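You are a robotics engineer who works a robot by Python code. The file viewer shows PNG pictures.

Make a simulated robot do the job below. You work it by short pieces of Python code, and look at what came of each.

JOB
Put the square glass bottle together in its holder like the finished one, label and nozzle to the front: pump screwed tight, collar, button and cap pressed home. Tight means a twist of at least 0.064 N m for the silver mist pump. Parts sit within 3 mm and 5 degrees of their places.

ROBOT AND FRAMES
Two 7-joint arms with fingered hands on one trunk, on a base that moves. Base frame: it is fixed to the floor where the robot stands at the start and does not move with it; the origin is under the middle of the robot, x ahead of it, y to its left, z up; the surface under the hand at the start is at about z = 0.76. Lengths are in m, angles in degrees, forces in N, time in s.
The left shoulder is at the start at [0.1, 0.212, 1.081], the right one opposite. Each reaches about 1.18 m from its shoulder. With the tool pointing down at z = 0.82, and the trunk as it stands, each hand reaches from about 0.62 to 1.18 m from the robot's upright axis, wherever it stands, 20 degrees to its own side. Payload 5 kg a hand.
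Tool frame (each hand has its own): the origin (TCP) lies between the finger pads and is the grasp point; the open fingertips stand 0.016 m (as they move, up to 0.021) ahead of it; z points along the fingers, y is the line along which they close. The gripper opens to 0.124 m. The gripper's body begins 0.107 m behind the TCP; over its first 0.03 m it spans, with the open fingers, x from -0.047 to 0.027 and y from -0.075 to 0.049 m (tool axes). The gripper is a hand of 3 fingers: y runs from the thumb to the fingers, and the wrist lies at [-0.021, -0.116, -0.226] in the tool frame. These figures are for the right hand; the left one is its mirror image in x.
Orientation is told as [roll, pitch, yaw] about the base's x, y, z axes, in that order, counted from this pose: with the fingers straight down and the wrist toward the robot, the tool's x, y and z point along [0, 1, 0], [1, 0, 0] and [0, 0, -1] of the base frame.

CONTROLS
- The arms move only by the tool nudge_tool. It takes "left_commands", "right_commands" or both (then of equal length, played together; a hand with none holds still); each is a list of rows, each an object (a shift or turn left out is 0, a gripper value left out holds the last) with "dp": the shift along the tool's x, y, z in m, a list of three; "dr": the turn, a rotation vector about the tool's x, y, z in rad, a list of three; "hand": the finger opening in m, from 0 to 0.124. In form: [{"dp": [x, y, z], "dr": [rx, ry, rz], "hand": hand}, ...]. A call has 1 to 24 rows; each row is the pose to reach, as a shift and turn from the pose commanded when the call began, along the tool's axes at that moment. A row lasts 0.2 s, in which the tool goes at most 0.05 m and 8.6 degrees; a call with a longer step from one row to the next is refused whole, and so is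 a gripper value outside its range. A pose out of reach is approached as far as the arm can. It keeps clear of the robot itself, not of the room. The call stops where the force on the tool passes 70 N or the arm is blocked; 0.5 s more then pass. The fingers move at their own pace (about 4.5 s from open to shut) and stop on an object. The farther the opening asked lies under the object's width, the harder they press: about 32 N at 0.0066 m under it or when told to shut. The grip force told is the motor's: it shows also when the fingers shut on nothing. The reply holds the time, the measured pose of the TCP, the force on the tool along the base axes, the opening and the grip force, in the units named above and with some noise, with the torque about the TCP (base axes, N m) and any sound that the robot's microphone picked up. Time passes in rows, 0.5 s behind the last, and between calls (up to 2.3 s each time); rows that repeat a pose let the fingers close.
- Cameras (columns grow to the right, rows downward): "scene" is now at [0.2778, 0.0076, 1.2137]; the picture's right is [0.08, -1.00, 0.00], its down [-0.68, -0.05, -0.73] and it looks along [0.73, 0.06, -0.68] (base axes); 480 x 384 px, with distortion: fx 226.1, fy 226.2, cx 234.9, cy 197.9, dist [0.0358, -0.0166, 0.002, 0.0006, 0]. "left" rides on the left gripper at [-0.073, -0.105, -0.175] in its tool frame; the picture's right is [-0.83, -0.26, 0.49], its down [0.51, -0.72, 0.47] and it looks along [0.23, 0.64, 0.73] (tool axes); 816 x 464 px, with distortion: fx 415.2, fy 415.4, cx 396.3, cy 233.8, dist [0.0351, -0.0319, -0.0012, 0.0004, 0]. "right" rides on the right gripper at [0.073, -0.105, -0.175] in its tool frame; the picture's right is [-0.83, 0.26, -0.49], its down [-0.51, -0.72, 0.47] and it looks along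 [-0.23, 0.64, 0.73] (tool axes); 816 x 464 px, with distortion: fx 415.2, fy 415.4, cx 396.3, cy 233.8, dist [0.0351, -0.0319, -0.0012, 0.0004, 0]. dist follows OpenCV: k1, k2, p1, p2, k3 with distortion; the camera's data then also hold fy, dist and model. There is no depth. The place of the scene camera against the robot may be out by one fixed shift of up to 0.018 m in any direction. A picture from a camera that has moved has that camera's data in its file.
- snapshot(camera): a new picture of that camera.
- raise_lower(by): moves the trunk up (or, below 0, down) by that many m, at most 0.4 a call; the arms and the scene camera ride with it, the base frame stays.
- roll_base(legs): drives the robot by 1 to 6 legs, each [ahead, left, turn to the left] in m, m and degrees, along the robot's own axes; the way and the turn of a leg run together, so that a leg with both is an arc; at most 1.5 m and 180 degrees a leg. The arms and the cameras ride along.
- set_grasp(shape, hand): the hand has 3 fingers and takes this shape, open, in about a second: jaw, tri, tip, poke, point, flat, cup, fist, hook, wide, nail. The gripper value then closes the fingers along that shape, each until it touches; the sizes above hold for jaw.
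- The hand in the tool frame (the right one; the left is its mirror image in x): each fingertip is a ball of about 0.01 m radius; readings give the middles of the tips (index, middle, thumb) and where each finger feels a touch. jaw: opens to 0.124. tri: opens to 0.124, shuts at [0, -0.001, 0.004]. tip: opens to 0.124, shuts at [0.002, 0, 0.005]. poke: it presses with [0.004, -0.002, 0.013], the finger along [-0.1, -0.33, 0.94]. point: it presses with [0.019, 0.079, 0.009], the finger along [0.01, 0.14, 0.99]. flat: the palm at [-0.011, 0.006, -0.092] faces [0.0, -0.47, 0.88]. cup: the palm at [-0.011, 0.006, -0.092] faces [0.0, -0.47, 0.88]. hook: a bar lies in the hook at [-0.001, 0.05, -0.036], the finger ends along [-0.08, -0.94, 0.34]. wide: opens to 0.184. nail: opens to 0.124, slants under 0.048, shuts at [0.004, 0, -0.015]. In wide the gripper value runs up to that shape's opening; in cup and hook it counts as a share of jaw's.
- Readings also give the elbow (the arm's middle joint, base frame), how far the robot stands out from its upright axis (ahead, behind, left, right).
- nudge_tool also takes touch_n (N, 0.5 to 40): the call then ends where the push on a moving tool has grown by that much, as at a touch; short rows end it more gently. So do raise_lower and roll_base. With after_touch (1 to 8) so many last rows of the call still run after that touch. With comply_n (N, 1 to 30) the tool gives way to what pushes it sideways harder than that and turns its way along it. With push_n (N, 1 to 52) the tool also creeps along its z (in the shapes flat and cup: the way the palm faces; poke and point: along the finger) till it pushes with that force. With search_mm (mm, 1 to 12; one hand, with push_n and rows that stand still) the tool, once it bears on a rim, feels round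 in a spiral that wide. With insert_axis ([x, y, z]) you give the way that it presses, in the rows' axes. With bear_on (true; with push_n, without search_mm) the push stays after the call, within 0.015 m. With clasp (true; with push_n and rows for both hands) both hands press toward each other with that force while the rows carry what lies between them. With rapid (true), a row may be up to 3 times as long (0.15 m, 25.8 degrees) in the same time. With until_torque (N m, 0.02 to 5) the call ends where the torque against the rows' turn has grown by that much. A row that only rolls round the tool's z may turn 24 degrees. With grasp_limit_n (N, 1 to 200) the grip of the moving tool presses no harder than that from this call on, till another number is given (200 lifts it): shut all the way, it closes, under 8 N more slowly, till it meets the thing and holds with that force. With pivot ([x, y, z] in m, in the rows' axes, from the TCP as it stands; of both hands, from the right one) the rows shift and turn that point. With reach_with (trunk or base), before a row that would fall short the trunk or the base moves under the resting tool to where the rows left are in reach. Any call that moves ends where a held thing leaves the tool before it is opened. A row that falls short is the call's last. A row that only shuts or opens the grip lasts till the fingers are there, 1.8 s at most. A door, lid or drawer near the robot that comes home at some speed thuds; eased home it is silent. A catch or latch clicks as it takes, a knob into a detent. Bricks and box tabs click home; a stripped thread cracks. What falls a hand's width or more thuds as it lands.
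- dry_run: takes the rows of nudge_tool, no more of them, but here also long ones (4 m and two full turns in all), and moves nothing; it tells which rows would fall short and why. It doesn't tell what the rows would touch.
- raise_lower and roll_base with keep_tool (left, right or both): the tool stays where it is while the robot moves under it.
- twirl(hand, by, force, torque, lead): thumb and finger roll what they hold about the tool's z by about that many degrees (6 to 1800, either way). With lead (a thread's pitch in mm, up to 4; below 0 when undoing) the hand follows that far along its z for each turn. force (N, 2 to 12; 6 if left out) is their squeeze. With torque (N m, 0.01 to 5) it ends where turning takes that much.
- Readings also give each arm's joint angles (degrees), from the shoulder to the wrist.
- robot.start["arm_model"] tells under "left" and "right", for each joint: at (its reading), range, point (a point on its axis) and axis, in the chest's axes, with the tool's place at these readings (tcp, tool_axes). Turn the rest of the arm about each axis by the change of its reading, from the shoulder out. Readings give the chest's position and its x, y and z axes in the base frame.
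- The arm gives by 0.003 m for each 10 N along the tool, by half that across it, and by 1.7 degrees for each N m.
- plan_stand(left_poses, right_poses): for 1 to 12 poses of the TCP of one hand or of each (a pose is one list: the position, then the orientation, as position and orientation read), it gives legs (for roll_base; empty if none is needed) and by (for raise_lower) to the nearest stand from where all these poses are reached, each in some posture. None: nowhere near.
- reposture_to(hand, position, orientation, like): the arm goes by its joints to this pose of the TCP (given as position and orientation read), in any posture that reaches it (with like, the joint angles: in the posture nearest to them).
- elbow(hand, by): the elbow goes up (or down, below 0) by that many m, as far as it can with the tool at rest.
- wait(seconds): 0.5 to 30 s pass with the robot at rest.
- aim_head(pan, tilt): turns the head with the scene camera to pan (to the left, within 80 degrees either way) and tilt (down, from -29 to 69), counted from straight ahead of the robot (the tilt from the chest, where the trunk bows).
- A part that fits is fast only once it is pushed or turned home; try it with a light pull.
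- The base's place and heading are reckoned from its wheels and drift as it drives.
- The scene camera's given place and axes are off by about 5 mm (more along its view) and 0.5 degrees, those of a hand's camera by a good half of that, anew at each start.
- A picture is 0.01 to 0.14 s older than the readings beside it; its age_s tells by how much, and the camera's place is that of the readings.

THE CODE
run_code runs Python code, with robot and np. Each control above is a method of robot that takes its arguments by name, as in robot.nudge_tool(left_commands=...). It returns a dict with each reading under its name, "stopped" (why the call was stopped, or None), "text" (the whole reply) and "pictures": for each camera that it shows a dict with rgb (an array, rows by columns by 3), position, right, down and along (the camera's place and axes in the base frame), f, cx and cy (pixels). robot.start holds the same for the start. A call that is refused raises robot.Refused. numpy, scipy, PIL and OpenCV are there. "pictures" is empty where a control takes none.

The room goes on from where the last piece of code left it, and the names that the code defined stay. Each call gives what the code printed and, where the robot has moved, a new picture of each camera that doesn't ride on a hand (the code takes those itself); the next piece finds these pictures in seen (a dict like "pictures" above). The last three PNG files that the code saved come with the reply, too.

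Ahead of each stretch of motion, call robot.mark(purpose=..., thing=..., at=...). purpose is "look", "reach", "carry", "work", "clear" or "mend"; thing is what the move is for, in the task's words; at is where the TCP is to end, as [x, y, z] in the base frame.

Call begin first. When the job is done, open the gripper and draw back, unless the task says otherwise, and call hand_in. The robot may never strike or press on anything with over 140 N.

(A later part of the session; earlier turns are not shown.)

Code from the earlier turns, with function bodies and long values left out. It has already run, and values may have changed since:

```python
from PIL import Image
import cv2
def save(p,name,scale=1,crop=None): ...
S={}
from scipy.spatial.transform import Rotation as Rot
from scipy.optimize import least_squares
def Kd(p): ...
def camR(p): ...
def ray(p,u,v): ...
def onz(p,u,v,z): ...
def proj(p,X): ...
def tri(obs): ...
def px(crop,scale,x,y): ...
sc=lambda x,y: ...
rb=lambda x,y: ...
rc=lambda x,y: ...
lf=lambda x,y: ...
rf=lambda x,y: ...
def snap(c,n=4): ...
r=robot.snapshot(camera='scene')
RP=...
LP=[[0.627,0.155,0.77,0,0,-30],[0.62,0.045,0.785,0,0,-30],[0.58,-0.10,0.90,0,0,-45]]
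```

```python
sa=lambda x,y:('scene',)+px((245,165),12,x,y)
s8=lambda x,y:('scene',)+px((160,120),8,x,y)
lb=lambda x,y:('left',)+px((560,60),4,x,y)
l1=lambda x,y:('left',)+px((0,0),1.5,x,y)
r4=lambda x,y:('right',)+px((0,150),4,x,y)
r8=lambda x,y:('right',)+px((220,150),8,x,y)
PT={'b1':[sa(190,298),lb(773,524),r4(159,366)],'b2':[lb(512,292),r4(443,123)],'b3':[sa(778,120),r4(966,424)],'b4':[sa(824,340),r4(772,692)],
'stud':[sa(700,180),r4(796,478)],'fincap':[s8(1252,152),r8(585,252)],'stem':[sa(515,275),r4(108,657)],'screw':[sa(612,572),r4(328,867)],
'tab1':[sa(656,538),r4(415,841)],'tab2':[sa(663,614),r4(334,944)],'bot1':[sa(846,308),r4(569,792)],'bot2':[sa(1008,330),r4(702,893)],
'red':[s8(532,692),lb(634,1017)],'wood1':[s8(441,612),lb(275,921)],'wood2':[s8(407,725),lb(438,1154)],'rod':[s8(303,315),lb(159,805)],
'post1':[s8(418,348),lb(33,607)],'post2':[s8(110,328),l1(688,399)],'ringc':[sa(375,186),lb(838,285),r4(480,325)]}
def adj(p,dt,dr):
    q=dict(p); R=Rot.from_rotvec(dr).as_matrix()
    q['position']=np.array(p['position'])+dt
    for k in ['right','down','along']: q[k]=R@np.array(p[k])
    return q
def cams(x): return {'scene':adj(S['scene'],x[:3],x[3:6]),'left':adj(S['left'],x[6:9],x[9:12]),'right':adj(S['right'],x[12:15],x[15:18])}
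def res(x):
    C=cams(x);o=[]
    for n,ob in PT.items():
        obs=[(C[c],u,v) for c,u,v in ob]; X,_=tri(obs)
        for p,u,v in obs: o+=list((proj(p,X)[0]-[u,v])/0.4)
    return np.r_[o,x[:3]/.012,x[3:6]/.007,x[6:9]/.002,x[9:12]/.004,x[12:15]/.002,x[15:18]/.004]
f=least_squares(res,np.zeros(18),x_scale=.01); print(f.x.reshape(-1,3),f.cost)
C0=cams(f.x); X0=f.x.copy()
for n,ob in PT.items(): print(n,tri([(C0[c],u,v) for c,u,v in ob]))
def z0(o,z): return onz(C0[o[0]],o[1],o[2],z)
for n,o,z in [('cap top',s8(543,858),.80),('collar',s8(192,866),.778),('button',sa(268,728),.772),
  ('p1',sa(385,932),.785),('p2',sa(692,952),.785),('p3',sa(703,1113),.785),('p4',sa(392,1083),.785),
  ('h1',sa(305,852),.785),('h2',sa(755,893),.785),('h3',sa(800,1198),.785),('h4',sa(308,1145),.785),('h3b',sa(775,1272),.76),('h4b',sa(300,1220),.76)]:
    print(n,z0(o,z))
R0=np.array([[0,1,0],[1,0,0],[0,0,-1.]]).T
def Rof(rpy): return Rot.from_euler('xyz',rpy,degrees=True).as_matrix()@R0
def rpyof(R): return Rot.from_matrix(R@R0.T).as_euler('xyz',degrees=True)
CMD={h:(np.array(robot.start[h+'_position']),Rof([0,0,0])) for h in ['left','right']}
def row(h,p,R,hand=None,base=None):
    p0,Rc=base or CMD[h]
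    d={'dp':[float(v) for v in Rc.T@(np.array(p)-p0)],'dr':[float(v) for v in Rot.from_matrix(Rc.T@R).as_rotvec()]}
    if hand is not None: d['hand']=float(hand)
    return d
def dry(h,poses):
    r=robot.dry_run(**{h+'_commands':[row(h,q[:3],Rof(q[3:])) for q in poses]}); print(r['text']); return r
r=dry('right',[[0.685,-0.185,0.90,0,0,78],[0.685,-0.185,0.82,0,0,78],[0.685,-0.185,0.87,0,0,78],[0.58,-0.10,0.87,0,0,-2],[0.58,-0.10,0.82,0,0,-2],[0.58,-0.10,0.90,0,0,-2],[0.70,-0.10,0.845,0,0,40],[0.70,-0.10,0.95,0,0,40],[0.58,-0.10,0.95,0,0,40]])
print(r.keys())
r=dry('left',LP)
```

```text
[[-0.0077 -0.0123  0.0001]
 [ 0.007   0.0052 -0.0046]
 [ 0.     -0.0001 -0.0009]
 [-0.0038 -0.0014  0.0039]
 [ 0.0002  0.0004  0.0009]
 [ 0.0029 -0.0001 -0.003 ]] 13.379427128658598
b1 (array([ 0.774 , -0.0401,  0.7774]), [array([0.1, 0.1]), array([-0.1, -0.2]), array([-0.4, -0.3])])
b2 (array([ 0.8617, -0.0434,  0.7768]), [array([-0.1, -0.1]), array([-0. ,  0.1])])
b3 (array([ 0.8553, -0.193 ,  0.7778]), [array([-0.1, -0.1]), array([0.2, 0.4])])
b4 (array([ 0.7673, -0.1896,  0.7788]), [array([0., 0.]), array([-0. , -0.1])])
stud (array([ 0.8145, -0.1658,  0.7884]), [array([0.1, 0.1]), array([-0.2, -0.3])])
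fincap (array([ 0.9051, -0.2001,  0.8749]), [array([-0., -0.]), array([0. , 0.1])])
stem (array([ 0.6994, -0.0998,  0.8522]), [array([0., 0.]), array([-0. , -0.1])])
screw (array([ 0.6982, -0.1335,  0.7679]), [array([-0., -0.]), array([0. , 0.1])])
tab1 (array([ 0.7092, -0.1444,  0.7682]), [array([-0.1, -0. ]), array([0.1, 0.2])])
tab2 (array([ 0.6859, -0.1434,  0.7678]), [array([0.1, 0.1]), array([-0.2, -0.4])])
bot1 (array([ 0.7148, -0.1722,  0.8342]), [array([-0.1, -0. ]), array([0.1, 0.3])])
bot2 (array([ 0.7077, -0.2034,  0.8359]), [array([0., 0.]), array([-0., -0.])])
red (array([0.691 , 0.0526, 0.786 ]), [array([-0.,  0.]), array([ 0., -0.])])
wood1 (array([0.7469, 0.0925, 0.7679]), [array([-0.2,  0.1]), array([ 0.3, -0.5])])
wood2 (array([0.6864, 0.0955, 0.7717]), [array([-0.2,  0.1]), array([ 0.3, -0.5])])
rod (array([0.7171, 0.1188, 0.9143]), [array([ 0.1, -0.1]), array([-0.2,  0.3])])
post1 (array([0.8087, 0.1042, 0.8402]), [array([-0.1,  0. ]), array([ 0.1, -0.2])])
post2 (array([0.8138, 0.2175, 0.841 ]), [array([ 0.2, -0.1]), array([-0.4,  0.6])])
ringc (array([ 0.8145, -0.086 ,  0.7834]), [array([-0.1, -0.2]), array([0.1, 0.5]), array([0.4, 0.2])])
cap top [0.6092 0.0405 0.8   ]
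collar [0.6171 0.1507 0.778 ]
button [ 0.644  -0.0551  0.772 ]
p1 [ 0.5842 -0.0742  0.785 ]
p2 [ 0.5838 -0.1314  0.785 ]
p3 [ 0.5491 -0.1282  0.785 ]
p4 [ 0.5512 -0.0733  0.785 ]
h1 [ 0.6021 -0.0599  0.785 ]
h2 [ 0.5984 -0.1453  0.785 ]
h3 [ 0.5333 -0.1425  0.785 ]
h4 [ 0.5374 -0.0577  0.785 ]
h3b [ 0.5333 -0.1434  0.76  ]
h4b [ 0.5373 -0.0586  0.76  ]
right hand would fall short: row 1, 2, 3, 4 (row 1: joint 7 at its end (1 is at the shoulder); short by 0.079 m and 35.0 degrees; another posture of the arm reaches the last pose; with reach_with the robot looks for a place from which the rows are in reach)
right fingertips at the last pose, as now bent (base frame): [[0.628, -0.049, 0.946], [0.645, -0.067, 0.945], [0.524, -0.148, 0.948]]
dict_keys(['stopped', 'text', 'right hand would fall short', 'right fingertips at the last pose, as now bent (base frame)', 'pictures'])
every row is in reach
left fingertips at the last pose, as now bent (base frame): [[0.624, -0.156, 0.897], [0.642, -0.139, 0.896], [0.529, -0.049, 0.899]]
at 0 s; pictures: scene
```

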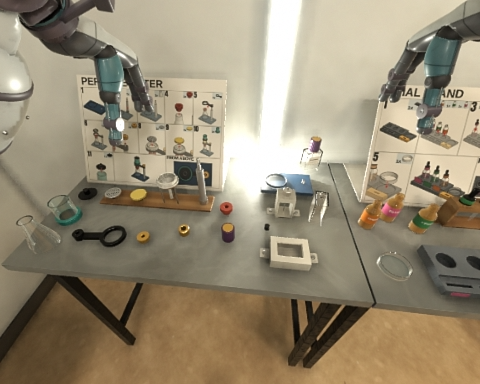

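```python
AM=robot.start['arm_model']
ST=dict(robot.start)
def fk(h,q,chest=None):
    m=AM[h]; R=np.eye(3); t=np.zeros(3); pts=[]
    for i in range(7):
        a=np.array(m['axis'][i]);a/=np.linalg.norm(a);p=np.array(m['point'][i])
        pts.append(R@p+t)
        Ri=Rot.from_rotvec(a*np.radians(q[i]-m['at'][i])).as_matrix()
        t=R@(p-Ri@p)+t; R=R@Ri
    cp,cR=chest or (np.array(ST['chest position']),np.array(ST['chest axes']).T)
    return cp+cR@(R@np.array(m['tcp'])+t), cR@R@np.array(m['tool_axes']).T,[cp+cR@p for p in pts]
print(fk('right',ST['right_joint angles']))
def ik(h,p,R,q0,chest=None,w=1e-4):
    def f(q):
        P,RR,_=fk(h,q,chest)
        return np.r_[(P-p)*10,Rot.from_matrix(RR@R.T).as_rotvec(),(q-q0)[:3]*w]
    s=least_squares(f,np.array(q0,float)); return s.x
for back in [0,0.1,0.2]:
  ch=(np.array(ST['chest position'])-[back,0,0],np.array(ST['chest axes']).T)
  print('back',back)
  for P in [[0.685,-0.185,0.82],[0.567,-0.10,0.85]]:
    q=np.array(ST['right_joint angles'])
    for yaw in [-30,0,30,60,78,90]:
        q=ik('right',np.array(P),Rof([0,0,yaw]),q,ch); print(P,yaw,np.round(q), fk('right',q,ch)[2][3])
```

```text
(array([ 0.7257, -0.2906,  1.0349]), array([[ 0.0002,  1.    , -0.0002],
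       [ 1.    , -0.0003, -0.0018],
       [-0.0017, -0.0002, -1.    ]]), [array([ 0.0997, -0.1276,  1.0793]), array([ 0.0997, -0.2113,  1.0793]), array([ 0.1758, -0.3299,  1.0519]), array([ 0.3805, -0.5935,  1.0072]), array([ 0.4737, -0.5176,  1.0897]), array([ 0.6099, -0.3115,  1.2605]), array([ 0.643 , -0.3115,  1.2166])])
back 0
[0.685, -0.185, 0.82] -30 [  93.   45.  -56.  126. -144.  113.  -94.] [ 0.4096 -0.5299  0.8985]
[0.685, -0.185, 0.82] 0 [  92.   54.  -54.  128. -135.   90. -119.] [ 0.3642 -0.5788  0.9206]
[0.685, -0.185, 0.82] 30 [  91.   59.  -52.  124. -118.   72. -152.] [ 0.3361 -0.6045  0.939 ]
[0.685, -0.185, 0.82] 60 [  92.   58.  -52.  115.  -96.   68. -191.] [ 0.3422 -0.6017  0.9415]
[0.685, -0.185, 0.82] 78 [  94.   55.  -52.  110.  -85.   74. -212.] [ 0.3606 -0.5881  0.9372]
[0.685, -0.185, 0.82] 90 [  95.   53.  -52.  106.  -79.   79. -224.] [ 0.3767 -0.5749  0.9335]
[0.567, -0.1, 0.85] -30 [  96.   35.  -60.  140. -139.  132.  -78.] [ 0.4615 -0.4626  0.8892]
[0.567, -0.1, 0.85] 0 [  95.   45.  -57.  143. -136.  108. -104.] [ 0.4148 -0.5299  0.908 ]
[0.567, -0.1, 0.85] 30 [  94.   54.  -54.  141. -123.   84. -134.] [ 0.3677 -0.5813  0.9328]
[0.567, -0.1, 0.85] 60 [  94.   57.  -53.  134. -103.   71. -170.] [ 0.3523 -0.5961  0.944 ]
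[0.567, -0.1, 0.85] 78 [  95.   55.  -53.  129.  -91.   72. -192.] [ 0.3619 -0.589   0.9422]
[0.567, -0.1, 0.85] 90 [  95.   54.  -53.  125.  -83.   75. -205.] [ 0.3742 -0.5788  0.9388]
back 0.1
[0.685, -0.185, 0.82] -30 [  96.   40.  -55.  111. -147.  107. -102.] [ 0.3427 -0.4936  0.8982]
[0.685, -0.185, 0.82] 0 [  94.   46.  -53.  113. -136.   87. -128.] [ 0.308  -0.538   0.9108]
[0.685, -0.185, 0.82] 30 [  94.   50.  -52.  108. -118.   72. -161.] [ 0.2909 -0.5588  0.9224]
[0.685, -0.185, 0.82] 60 [  96.   48.  -51.   99.  -96.   72. -199.] [ 0.3028 -0.5504  0.9267]
[0.685, -0.185, 0.82] 78 [  98.   45.  -51.   92.  -86.   78. -220.] [ 0.3219 -0.5327  0.9275]
[0.685, -0.185, 0.82] 90 [  99.   43.  -51.   88.  -82.   85. -232.] [ 0.3375 -0.5166  0.9282]
[0.567, -0.1, 0.85] -30 [  97.   34.  -58.  126. -144.  123.  -88.] [ 0.369  -0.4557  0.8949]
[0.567, -0.1, 0.85] 0 [  96.   43.  -56.  129. -137.  101. -114.] [ 0.3306 -0.5132  0.9074]
[0.567, -0.1, 0.85] 30 [  95.   49.  -54.  127. -123.   82. -143.] [ 0.2989 -0.5522  0.923 ]
[0.567, -0.1, 0.85] 60 [  96.   50.  -53.  119. -102.   73. -179.] [ 0.2949 -0.5589  0.9301]
[0.567, -0.1, 0.85] 78 [  97.   48.  -53.  114.  -90.   76. -200.] [ 0.307  -0.5481  0.9298]
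[0.567, -0.1, 0.85] 90 [  98.   46.  -53.  110.  -83.   80. -213.] [ 0.3193 -0.5359  0.9287]
back 0.2
[0.685, -0.185, 0.82] -30 [  99.   33.  -54.   94. -150.  100. -110.] [ 0.2801 -0.4456  0.9044]
[0.685, -0.185, 0.82] 0 [  98.   38.  -52.   96. -137.   83. -137.] [ 0.2541 -0.4869  0.9101]
[0.685, -0.185, 0.82] 30 [  98.   41.  -51.   91. -118.   72. -171.] [ 0.2458 -0.5025  0.9193]
[0.685, -0.185, 0.82] 60 [ 101.   38.  -51.   80.  -97.   75. -209.] [ 0.2628 -0.4866  0.9293]
[0.685, -0.185, 0.82] 78 [ 103.   35.  -51.   72.  -89.   82. -230.] [ 0.2829 -0.4628  0.9376]
[0.685, -0.185, 0.82] 90 [ 105.   32.  -51.   66.  -85.   89. -242.] [ 0.2985 -0.4417  0.9449]
[0.567, -0.1, 0.85] -30 [  99.   31.  -57.  112. -147.  115.  -98.] [ 0.2871 -0.4313  0.9013]
[0.567, -0.1, 0.85] 0 [  98.   38.  -55.  115. -138.   96. -122.] [ 0.2565 -0.4823  0.9079]
[0.567, -0.1, 0.85] 30 [  98.   42.  -53.  111. -122.   79. -153.] [ 0.2361 -0.513   0.918 ]
[0.567, -0.1, 0.85] 60 [  99.   42.  -52.  103. -101.   75. -189.] [ 0.2398 -0.5124  0.925 ]
[0.567, -0.1, 0.85] 78 [ 100.   40.  -52.   97.  -90.   79. -210.] [ 0.2536 -0.4976  0.9279]
[0.567, -0.1, 0.85] 90 [ 101.   38.  -53.   92.  -84.   84. -222.] [ 0.266  -0.4828  0.9301]
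at 0 s; pictures: none, as the robot has not moved
```

```python
for n,(u,v),z in [('flask base',(44,242),.765),('flask top',(25,220),.86),('beaker',(68,216),.765),('poster R corner',(361,201),.765),('vial',(366,224),.765),('edge',(200,287),.765),('funnel',(167,179),.86)]:
    print(n,onz(C0['scene'],u,v,z))
B=[0.685,-0.184,0.82];H=[0.567,-0.101,0.83]
for back,lft in [(0,0),(0.1,0),(0.1,-0.1),(0.2,-0.1)]:
  ch=(np.array(ST['chest position'])+[-back,lft,0],np.array(ST['chest axes']).T)
  print('back',back,lft)
  q=np.array(ST['left_joint angles'])
  for P,yaw in [(B,-12),(H,-92),(B,-102),(H,-140),(H,-182)]:
        q=ik('left',np.array(P),Rof([0,0,yaw]),q,ch); print(P,yaw,np.round(q), fk('left',q,ch)[2][3])
r=dry('left',[[0.685,-0.05,0.98,0,0,-12],[0.685,-0.184,0.90,0,0,-12],[0.685,-0.184,0.82,0,0,-12],[0.567,-0.10,0.83,0,0,-92]])
# right with lean
for lean in [-30,-15,0,15,30]:
  for pit in [-15,0,15]:
    q=np.array(ST['right_joint angles']);o=[]
    for P,yaw in [(H,-2),(B,78)]:
        R=Rof([0,0,yaw])@Rot.from_euler('yx',[lean,pit],degrees=True).as_matrix()
        q=ik('right',np.array(P),R,q); o.append(np.round(q[3:]))
    print(lean,pit,o)
q0=np.array(ST['right_joint angles']);q1=ik('right',np.array([0.66,-0.22,0.96]),Rof([0,0,78]),np.array([100,55,-45,110,95,-74,-32.]))
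print(q1)
for s in np.linspace(0,1,11): 
    P,R,pts=fk('right',q0+(q1-q0)*s); print(P,R[:,2],pts[5])
```

```text
flask base [0.5647 0.4773 0.765 ]
flask top [0.5525 0.452  0.86  ]
beaker [0.6486 0.4714 0.765 ]
poster R corner [ 0.7572 -0.3218  0.765 ]
vial [ 0.6719 -0.3065  0.765 ]
edge [0.478  0.0849 0.765 ]
funnel [0.7038 0.2004 0.86  ]
back 0 0
[0.685, -0.184, 0.82] -12 [  89.    5.  -56.  109.   22. -107.   53.] [0.4941 0.2248 0.8065]
[0.567, -0.101, 0.83] -92 [ 86.  21. -47. 119.  74. -91. -14.] [0.4653 0.356  0.804 ]
[0.685, -0.184, 0.82] -102 [ 94.   8. -49.  92.  76. -91. -35.] [0.5142 0.2538 0.8415]
[0.567, -0.101, 0.83] -140 [  91.   13.  -49.  104.   94. -107.  -56.] [0.4972 0.2929 0.8233]
[0.567, -0.101, 0.83] -182 [  93.    4.  -52.   95.   99. -129.  -86.] [0.5137 0.2206 0.8372]
back 0.1 0
[0.685, -0.184, 0.82] -12 [ 92.   3. -52.  95.  22. -98.  45.] [0.4086 0.209  0.8285]
[0.567, -0.101, 0.83] -92 [ 89.  17. -45. 104.  74. -92. -25.] [0.3864 0.3278 0.82  ]
[0.685, -0.184, 0.82] -102 [ 99.   3. -46.  72.  76. -91. -47.] [0.4359 0.212  0.8798]
[0.567, -0.101, 0.83] -140 [  95.    9.  -46.   87.   91. -112.  -67.] [0.4184 0.2588 0.8499]
[0.567, -0.101, 0.83] -182 [  98.    0.  -48.   78.   90. -134. -101.] [0.4309 0.1884 0.8705]
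back 0.1 -0.1
[0.685, -0.184, 0.82] -12 [ 90.  13. -48. 103.  27. -98.  43.] [0.3937 0.1949 0.8185]
[0.567, -0.101, 0.83] -92 [ 87.  27. -41. 108.  81. -92. -29.] [0.3558 0.3104 0.8263]
[0.685, -0.184, 0.82] -102 [ 97.  12. -44.  79.  80. -94. -49.] [0.4226 0.1891 0.8664]
[0.567, -0.101, 0.83] -140 [  93.   18.  -43.   93.   95. -114.  -70.] [0.3988 0.2373 0.8443]
[0.567, -0.101, 0.83] -182 [  95.   10.  -46.   86.   94. -137. -102.] [0.42   0.1696 0.8553]
back 0.2 -0.1
[0.685, -0.184, 0.82] -12 [ 94.   9. -45.  86.  26. -90.  35.] [0.3163 0.1594 0.8462]
[0.567, -0.101, 0.83] -92 [ 92.  21. -39.  90.  79. -94. -40.] [0.2911 0.2628 0.8465]
[0.685, -0.184, 0.82] -102 [104.   4. -41.  54.  77. -94. -63.] [0.3536 0.1251 0.9246]
[0.567, -0.101, 0.83] -140 [  99.   11.  -40.   72.   88. -118.  -83.] [0.3309 0.1841 0.8817]
[0.567, -0.101, 0.83] -182 [ 102.    4.  -43.   64.   78. -139. -121.] [0.3454 0.1174 0.9019]
every row is in reach
left fingertips at the last pose, as now bent (base frame): [[0.556, -0.17, 0.827], [0.581, -0.171, 0.826], [0.57, -0.028, 0.829]]
-30 -15 [array([ 141., -182.,  137., -129.]), array([ 126., -105.,   32., -211.])]
-30 0 [array([ 136., -157.,  138., -123.]), array([ 127., -113.,   54., -207.])]
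-30 15 [array([ 129., -138.,  137., -121.]), array([ 126., -118.,   75., -208.])]
-15 -15 [array([ 146., -169.,  125., -114.]), array([ 118.,  -83.,   44., -222.])]
-15 0 [array([ 140., -146.,  125., -111.]), array([ 119.,  -97.,   63., -211.])]
-15 15 [array([ 132., -128.,  125., -111.]), array([ 118., -106.,   83., -207.])]
0 -15 [array([ 149., -161.,  107., -104.]), array([ 109.,  -70.,   58., -224.])]
0 0 [array([ 143., -139.,  108., -103.]), array([ 110.,  -84.,   73., -212.])]
0 15 [array([ 135., -122.,  110., -104.]), array([ 109.,  -95.,   89., -205.])]
15 -15 [array([ 150., -157.,   84.,  -95.]), array([  99.,  -61.,   70., -224.])]
15 0 [array([ 144., -135.,   88.,  -97.]), array([ 100.,  -75.,   82., -211.])]
15 15 [array([ 136., -118.,   92.,  -99.]), array([  99.,  -85.,   95., -202.])]
30 -15 [array([ 149., -159.,   60.,  -85.]), array([  89., -232.,  -81.,  -42.])]
30 0 [array([ 144., -135.,   65.,  -91.]), array([  90.,  -65.,   89., -209.])]
30 15 [array([ 138., -116.,   72.,  -95.]), array([  89.,  -76.,  100., -199.])]
[101.0136  57.2923 -43.3912 111.0077 103.5565 -85.049  -27.2067]
[ 0.7257 -0.2906  1.0349] [-0.0002 -0.0018 -1.    ] [ 0.6099 -0.3115  1.2605]
[ 0.697  -0.1707  1.0598] [-0.1326  0.4701 -0.8726] [ 0.6152 -0.3139  1.2535]
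[ 0.6547 -0.0878  1.1401] [-0.3323  0.8192 -0.4675] [ 0.6204 -0.3164  1.2464]
[ 0.6379 -0.0651  1.2521] [-0.4124  0.9029  0.1212] [ 0.6254 -0.3189  1.2391]
[ 0.6708 -0.0997  1.3498] [-0.2389  0.7064  0.6663] [ 0.6303 -0.3214  1.2318]
[ 0.7477 -0.1653  1.3881] [0.1721 0.3475 0.9217] [ 0.635  -0.324   1.2243]
[ 0.8345 -0.2267  1.3462] [0.6477 0.0073 0.7619] [ 0.6396 -0.3267  1.2168]
[ 0.8864 -0.2576  1.2384] [ 0.9509 -0.1727  0.2567] [ 0.6441 -0.3294  1.2091]
[ 0.8715 -0.2533  1.1076] [ 0.9166 -0.1651 -0.364 ] [ 0.6485 -0.3321  1.2013]
[ 0.7868 -0.2313  1.0038] [ 0.5452 -0.0602 -0.8361] [ 0.6527 -0.3349  1.1935]
[ 0.66 -0.22  0.96] [ 0. -0. -1.] [ 0.6567 -0.3377  1.1855]
at 0 s; pictures: scene
```

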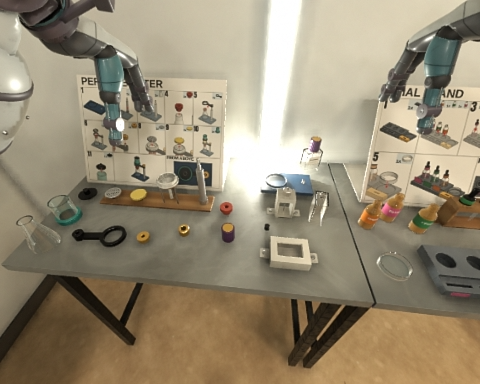

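```python
LAST=dict(robot.start)
def upd(r,sync=()):
    LAST.update({k:v for k,v in r.items() if k!='pictures'})
    for h in sync: CMD[h]=(np.array(r[h+'_position'],float),Rof(r[h+'_orientation']))
robot.mark(purpose='reach',thing='square glass bottle',at=[0.563,0.229,1.013])
r=robot.roll_base(legs=[[-0.13,0,0]]); print(r['text']); upd(r,['left','right'])
P={}
for c in ['scene','left','right']: P[c+'1']=snap(c,6)
save(P['scene1'],'s.png',3);save(P['left1'],'l.png',2);save(P['right1'],'r.png',2)
```

```text
t: 1.9
left_position: [0.5641, 0.2307, 1.0138]
left_orientation: [-0.1, 0.0, 0.1]
left_force: [0.5, 0.4, -0.8]
left_moment: [0.01, 0.01, 0.02]
left_width: 0.1236
left_grip_force: 0.1
left_shape: jaw
left_fingertips: [[-0.0093, 0.0706, 0.0037], [0.0161, 0.0715, 0.005], [-0.0005, -0.0723, 0.0021]]
left_joint angles: [95.4, 41.9, -26.3, 122.8, 52.8, -115.2, 44.9]
left_elbow: [0.2994, 0.5201, 0.9191]
right_position: [0.5965, -0.2902, 1.0349]
right_orientation: [0.0, 0.0, 0.1]
right_force: [-0.3, -0.2, -0.1]
right_moment: [0.02, 0.03, 0.0]
right_width: 0.1234
right_grip_force: 0.0
right_shape: jaw
right_fingertips: [[0.0088, 0.0712, 0.0035], [-0.016, 0.0723, 0.0049], [0.0, -0.0725, 0.0025]]
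right_joint angles: [106.6, 55.7, -40.1, 115.8, -116.4, 100.4, -135.7]
right_elbow: [0.2539, -0.5918, 1.0081]
trunk travel left (down, up): [-0.269, 0.294]
robot x, y, heading: [-0.1354, -0.0004, -0.1]
stands out: [0.822, 0.297, 0.614, 0.69]
chest position: [-0.045, 0.0005, 1.0922]
chest axes: [[0.8041, 0.0018, -0.5944], [-0.0022, 1.0, 0.0], [0.5944, 0.0013, 0.8041]]
head pan, tilt: [4.4, 42.9]
at 2 s; pictures: scene, s.png, l.png, r.png
```

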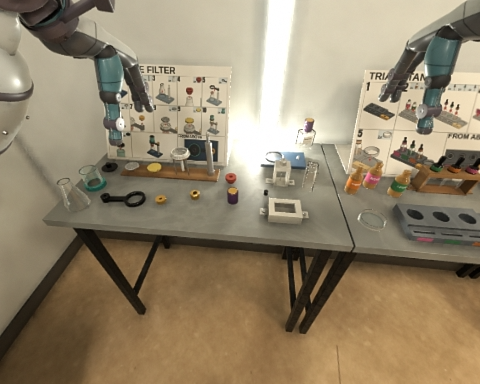

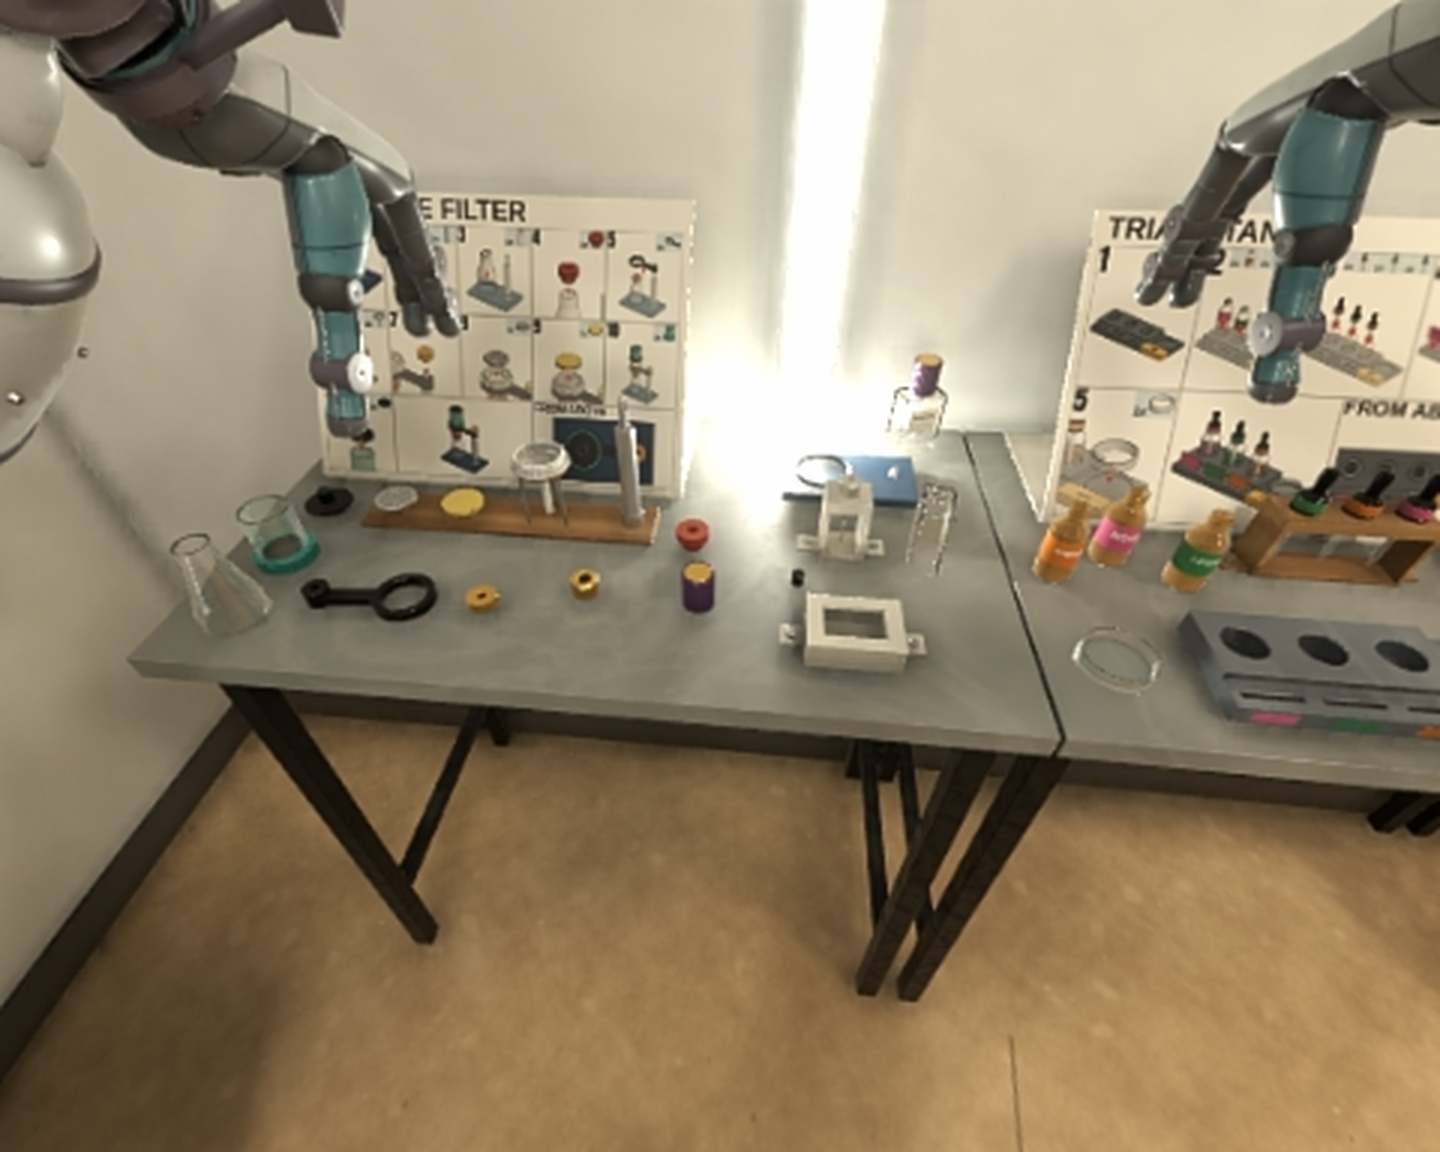

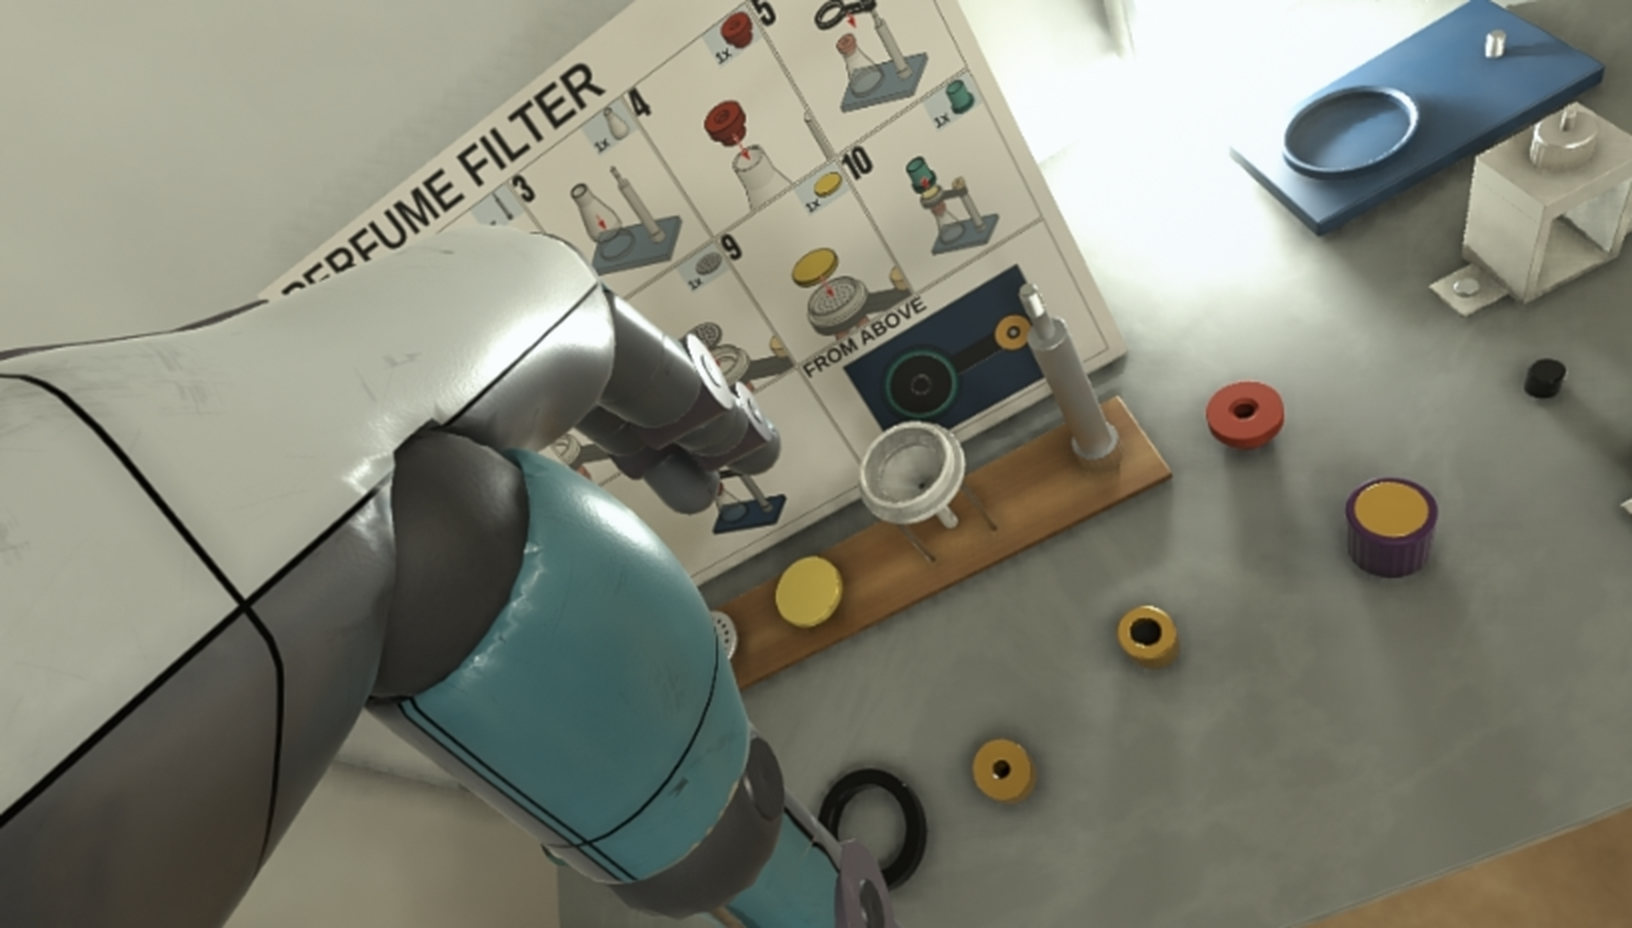

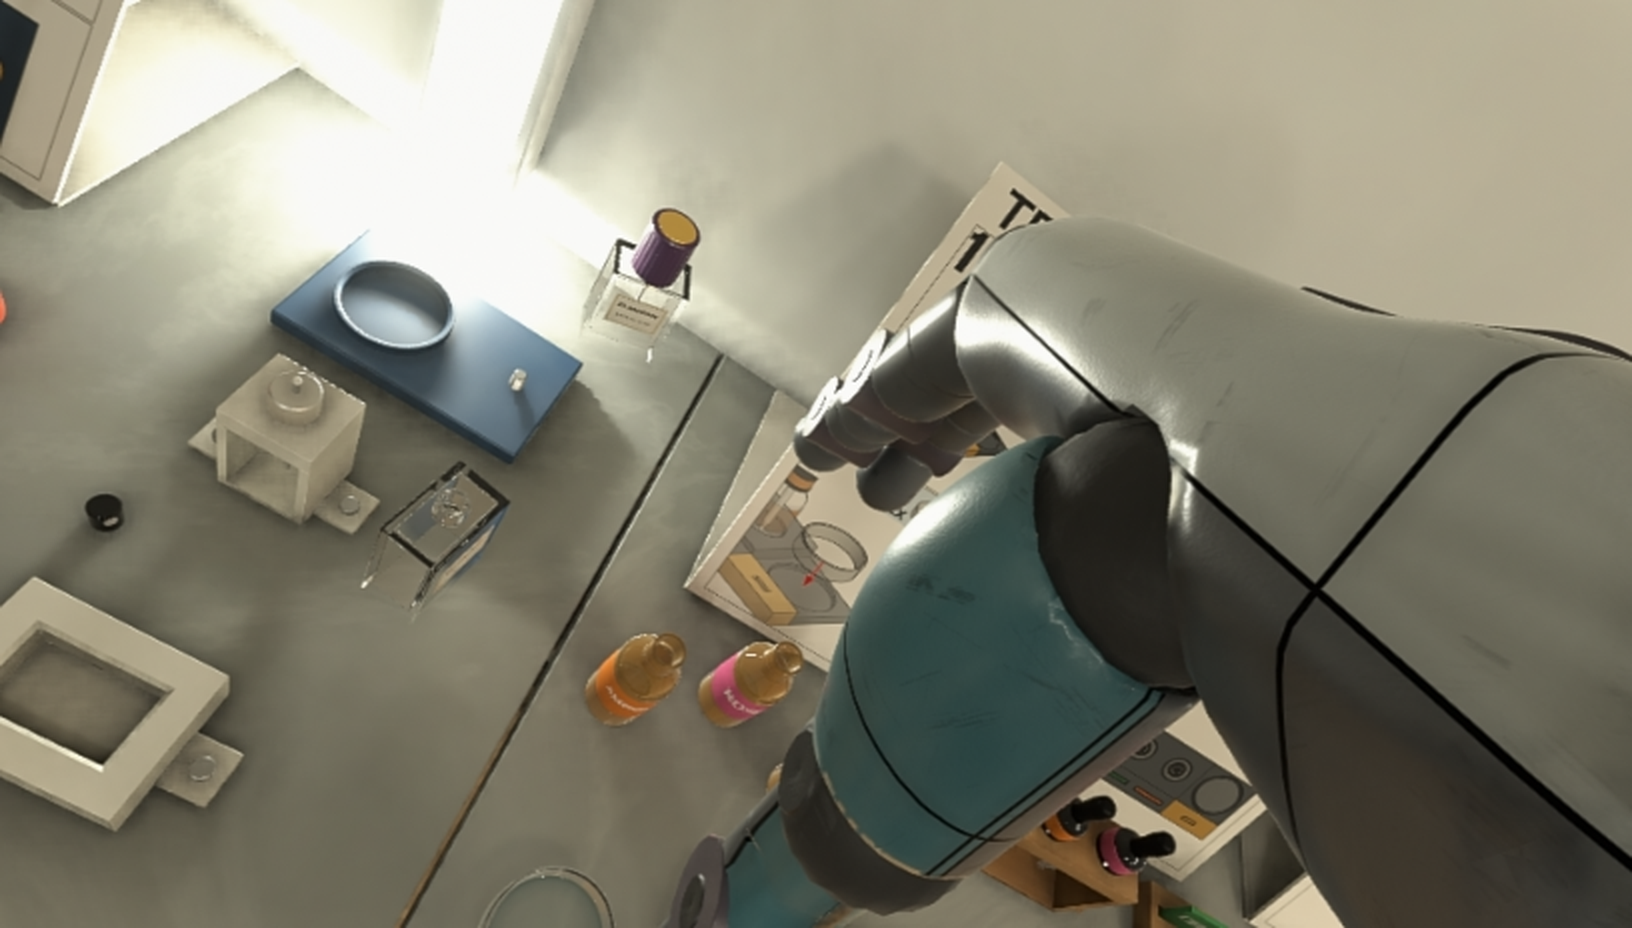

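```python
def tiles(items,name,size=600,cols=3):
    # items: (pic,(u,v),half)
    n=len(items);rows=(n+cols-1)//cols
    im=Image.new('RGB',(size*min(cols,n),size*rows)); meta=[]
    for i,(p,(u,v),h) in enumerate(items):
        u=int(round(u));v=int(round(v))
        t=Image.fromarray(np.asarray(p['rgb']).clip(0,255).astype(np.uint8)).crop((u-h,v-h,u+h,v+h)).resize((size,size),Image.BICUBIC)
        im.paste(t,(size*(i%cols),size*(i//cols))); meta.append((u-h,v-h,size/(2*h)))
    im.save(name)
    def back(x,y):
        i=int(y//size)*cols+int(x//size);a,b,s=meta[i]
        return px((a,b),s,x%size,y%size)
    return back
save(P['right1'],'a.png',8,(85,165,265,315))
save(P['right1'],'b.png',7,(0,235,130,420))
save(P['left1'],'c.png',7,(700,40,816,210))
```

```text
at 2 s; pictures: a.png, b.png, c.png
```

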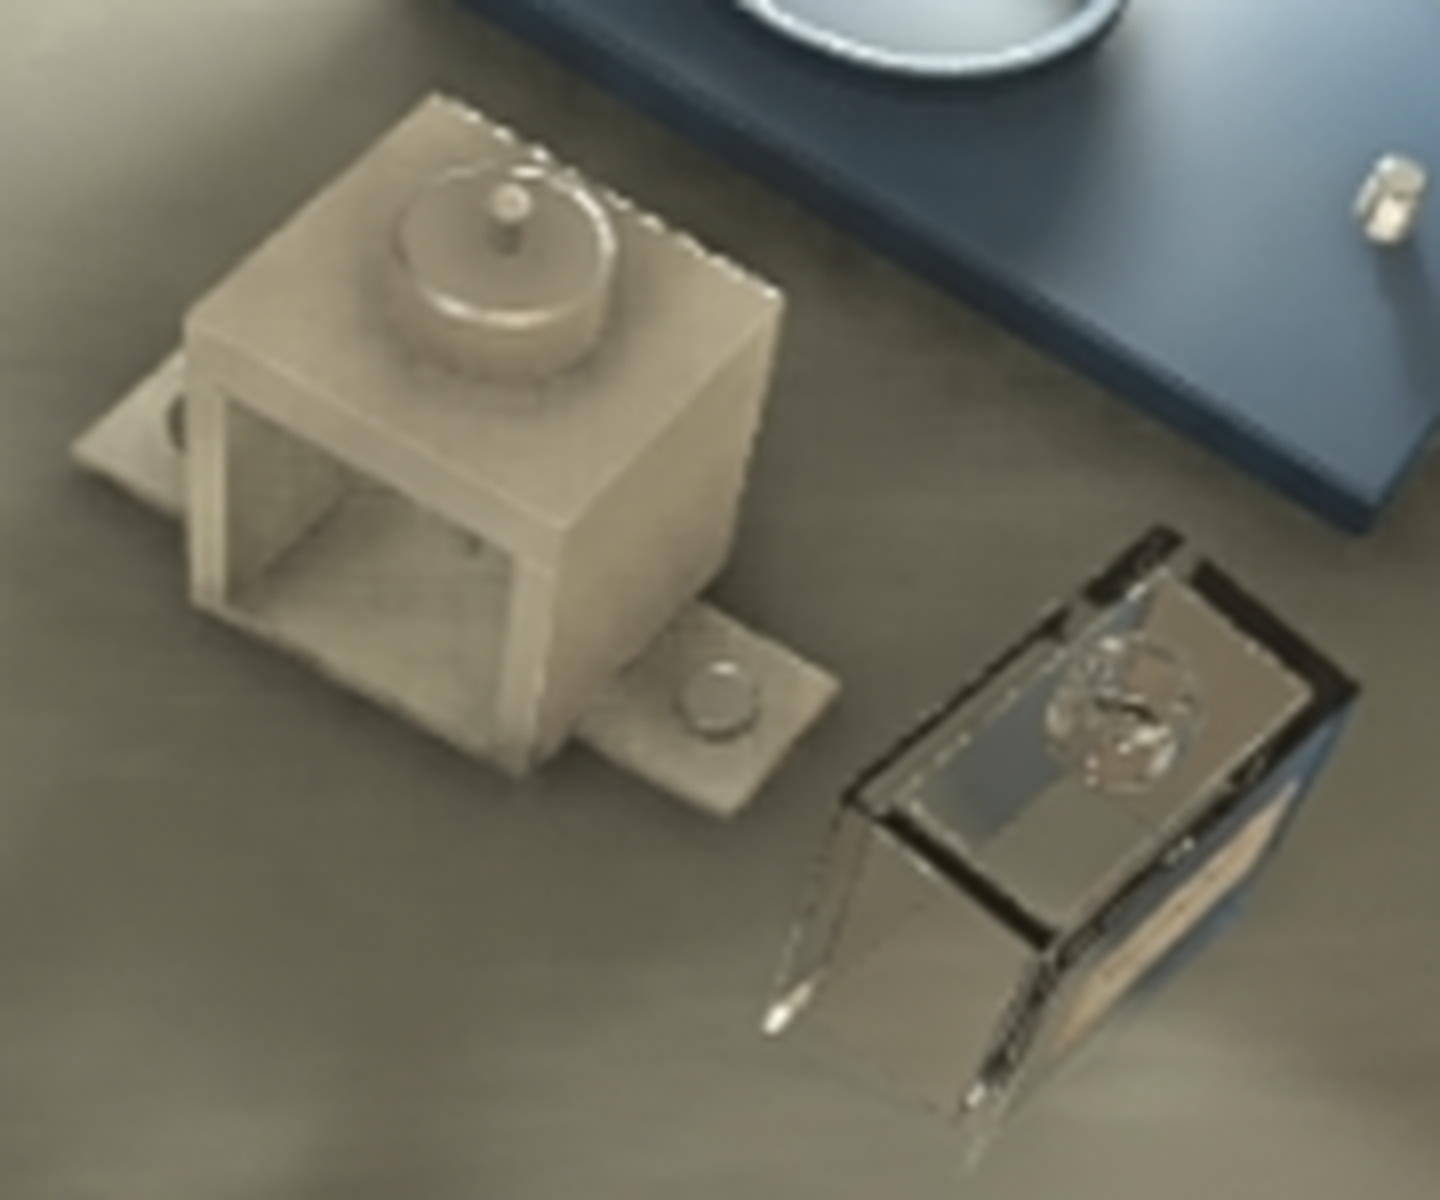

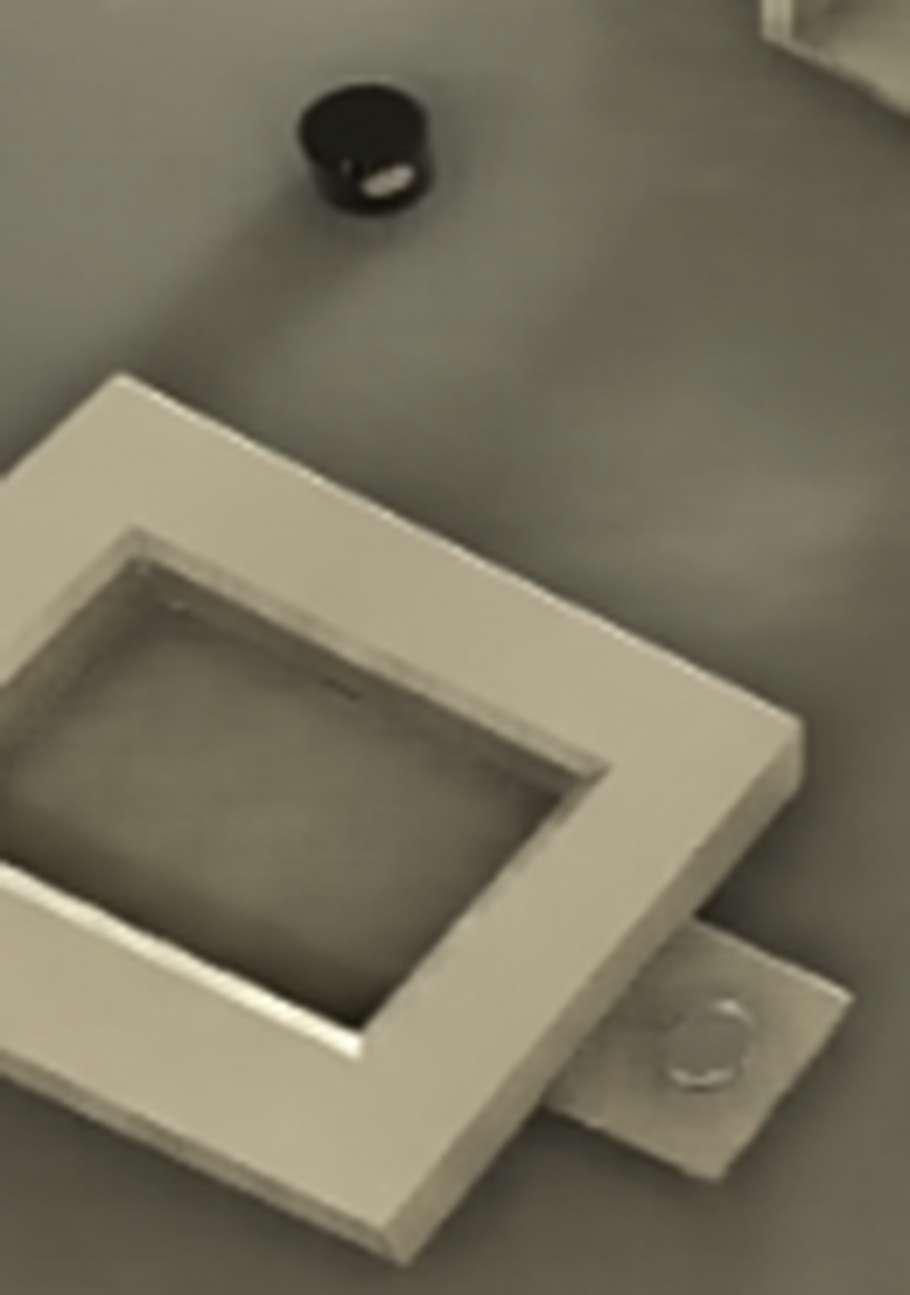

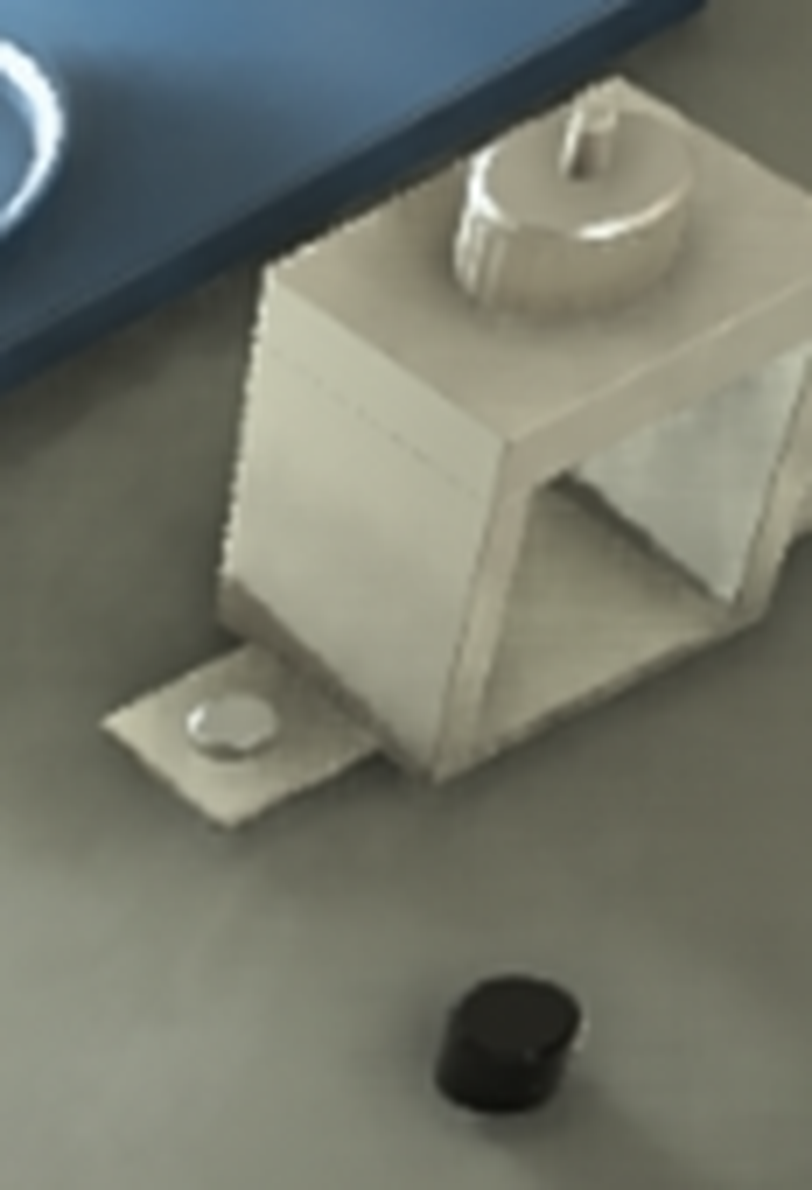

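```python
for i in range(4):
    p=robot.snapshot(camera='left')['pictures']['left']; print(p['position'],p['along'],p['right'])
print(P['right1']['position'],P['right1']['along'])
print(S['left']['position'],S['left']['along'],S['left']['right'],S['left']['down'])
print(S['right']['position'],S['right']['along'],S['right']['right'],S['right']['down'])
```

```text
[0.4581 0.1567 1.1892] [ 0.639   0.2324 -0.7333] [-0.2604 -0.8317 -0.4904]
[0.4581 0.1567 1.1892] [ 0.639   0.2324 -0.7333] [-0.2604 -0.8317 -0.4904]
[0.4581 0.1567 1.1892] [ 0.639   0.2324 -0.7333] [-0.2604 -0.8317 -0.4904]
[0.4581 0.1567 1.1892] [ 0.639   0.2324 -0.7333] [-0.2604 -0.8317 -0.4904]
[ 0.4919 -0.2169  1.2113] [ 0.6408 -0.2314 -0.732 ]
[0.5896 0.157  1.1888] [ 0.6395  0.232  -0.7328] [-0.2626 -0.83   -0.492 ] [-0.7225  0.5071 -0.47  ]
[ 0.6215 -0.2176  1.2117] [ 0.641  -0.2307 -0.732 ] [ 0.2627 -0.8303  0.4917] [-0.7212 -0.5074 -0.4716]
at 2 s; pictures: none, as the robot has not moved
```

```python
def orth(M):
    U,_,V=np.linalg.svd(M);return U@V
MR={'right':orth(np.array([[-0.8302,0.2627,-0.4918],[-0.5073,-0.7214,0.4712],[-0.231,0.6407,0.7322]]).T),
    'left':orth(np.array([[-0.8302,-0.2627,0.4918],[0.5073,-0.7214,0.4712],[0.231,0.6407,0.7322]]).T)}
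MT={'right':np.array([0.0728,-0.105,-0.175]),'left':np.array([-0.0728,-0.105,-0.175])}
def toolof(h,p):
    R=orth(camR(p))@MR[h].T; return np.array(p['position'])-R@MT[h],R
def pose(h): return toolof(h,robot.snapshot(camera=h)['pictures'][h])
def show(h):
    p,R=pose(h);print(h,'pose',p,np.round(rpyof(R),2))
from scipy.interpolate import PchipInterpolator
def path(h,wps,hand=None,v=0.04,w=7.5,n=None,hand_at=(0,0.8),base=None):
    p0,Rc=base or pose(h)
    W=np.array([np.r_[p0,rpyof(Rc)]]+[np.array(q,float) for q in wps])
    for i in range(len(W)-1,0,-1): W[i-1,5]=W[i,5]+((W[i-1,5]-W[i,5]+180)%360-180)
    L=np.maximum(np.linalg.norm(np.diff(W[:,:3],axis=0),axis=1)/v,np.linalg.norm(np.diff(W[:,3:],axis=0),axis=1)/w)+1e-6
    s=np.r_[0,np.cumsum(L)]; F=PchipInterpolator(s,W)
    N=n or max(2,int(np.ceil(s[-1]*1.25)))
    while True:
        t=np.arange(N+1)/N; e=0.5*t+0.5*(3*t*t-2*t**3)
        Q=F(e*s[-1])
        ok=np.linalg.norm(np.diff(Q[:,:3],axis=0),axis=1).max()<0.049 and np.linalg.norm(np.diff(Q[:,3:],axis=0),axis=1).max()<8.4
        if ok or n: break
        N+=1
    rows=[]
    for i,q in enumerate(Q[1:]):
        hv=hand if (hand is not None and (i/N)>=hand_at[0]) else None
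        rows.append(row(h,q[:3],Rof(q[3:]),hv,(p0,Rc)))
    return rows
def brief(r,hs=('left','right')):
    skip=['trunk travel','robot x','stands out','chest','head pan']
    for l in r['text'].split('\n'):
        if any(l.startswith(k) for k in skip): continue
        if (l.startswith('left_') and 'left' not in hs) or (l.startswith('right_') and 'right' not in hs): continue
        print(l)
def go(h,wps,hand=None,v=0.04,w=7.5,n=None,hand_at=(0,0.8),**kw):
    rows=path(h,wps,hand,v,w,n,hand_at)
    d=robot.dry_run(**{h+'_commands':rows})
    if 'every row is in reach' not in d['text']: print(d['text']); raise RuntimeError('short')
    r=robot.nudge_tool(**{h+'_commands':rows},**kw); upd(r); brief(r,[h]); show(h); return r
show('left');show('right')
CMD['left']=pose('left')
r=dry('left',[[0.58,-0.01,0.95,0,0,-7],[0.685,-0.184,0.90,0,0,-12],[0.685,-0.184,0.82,0,0,-12],[0.567,-0.10,0.83,0,0,-92]])
robot.mark(purpose='reach',thing='square glass bottle',at=[0.685,-0.184,0.818])
r=go('left',[[0.585,-0.01,0.95,0,0,-7]],hand=0.085)
P['L2']=snap('left',4); save(P['L2'],'l.png',2)
```

```text
left pose [0.5626 0.2297 1.014 ] [-0.07  0.07  0.2 ]
right pose [ 0.5969 -0.2898  1.0364] [-0.05  0.    0.02]
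every row is in reach
left fingertips at the last pose, as now bent (base frame): [[0.555, -0.17, 0.826], [0.58, -0.17, 0.825], [0.569, -0.027, 0.828]]
t: 3.9
left_position: [0.5835, -0.0099, 0.9503]
left_orientation: [0.1, -0.2, -7.0]
left_force: [-0.3, 0.9, -0.9]
left_moment: [-0.03, -0.03, -0.03]
left_width: 0.0853
left_grip_force: 0.2
left_shape: jaw
left_fingertips: [[-0.0081, 0.05, 0.0046], [0.0149, 0.0524, 0.0053], [-0.0007, -0.0526, 0.0037]]
left_joint angles: [111.4, 29.2, -60.2, 117.0, 50.8, -102.7, 64.0]
left_elbow: [0.3899, 0.4185, 0.9857]
left joints allow a turn about the tool's z of: [230.0, -110.0]
left pose [ 0.5839 -0.0096  0.9511] [ 0.14 -0.18 -7.05]
at 4 s; pictures: scene, l.png
```

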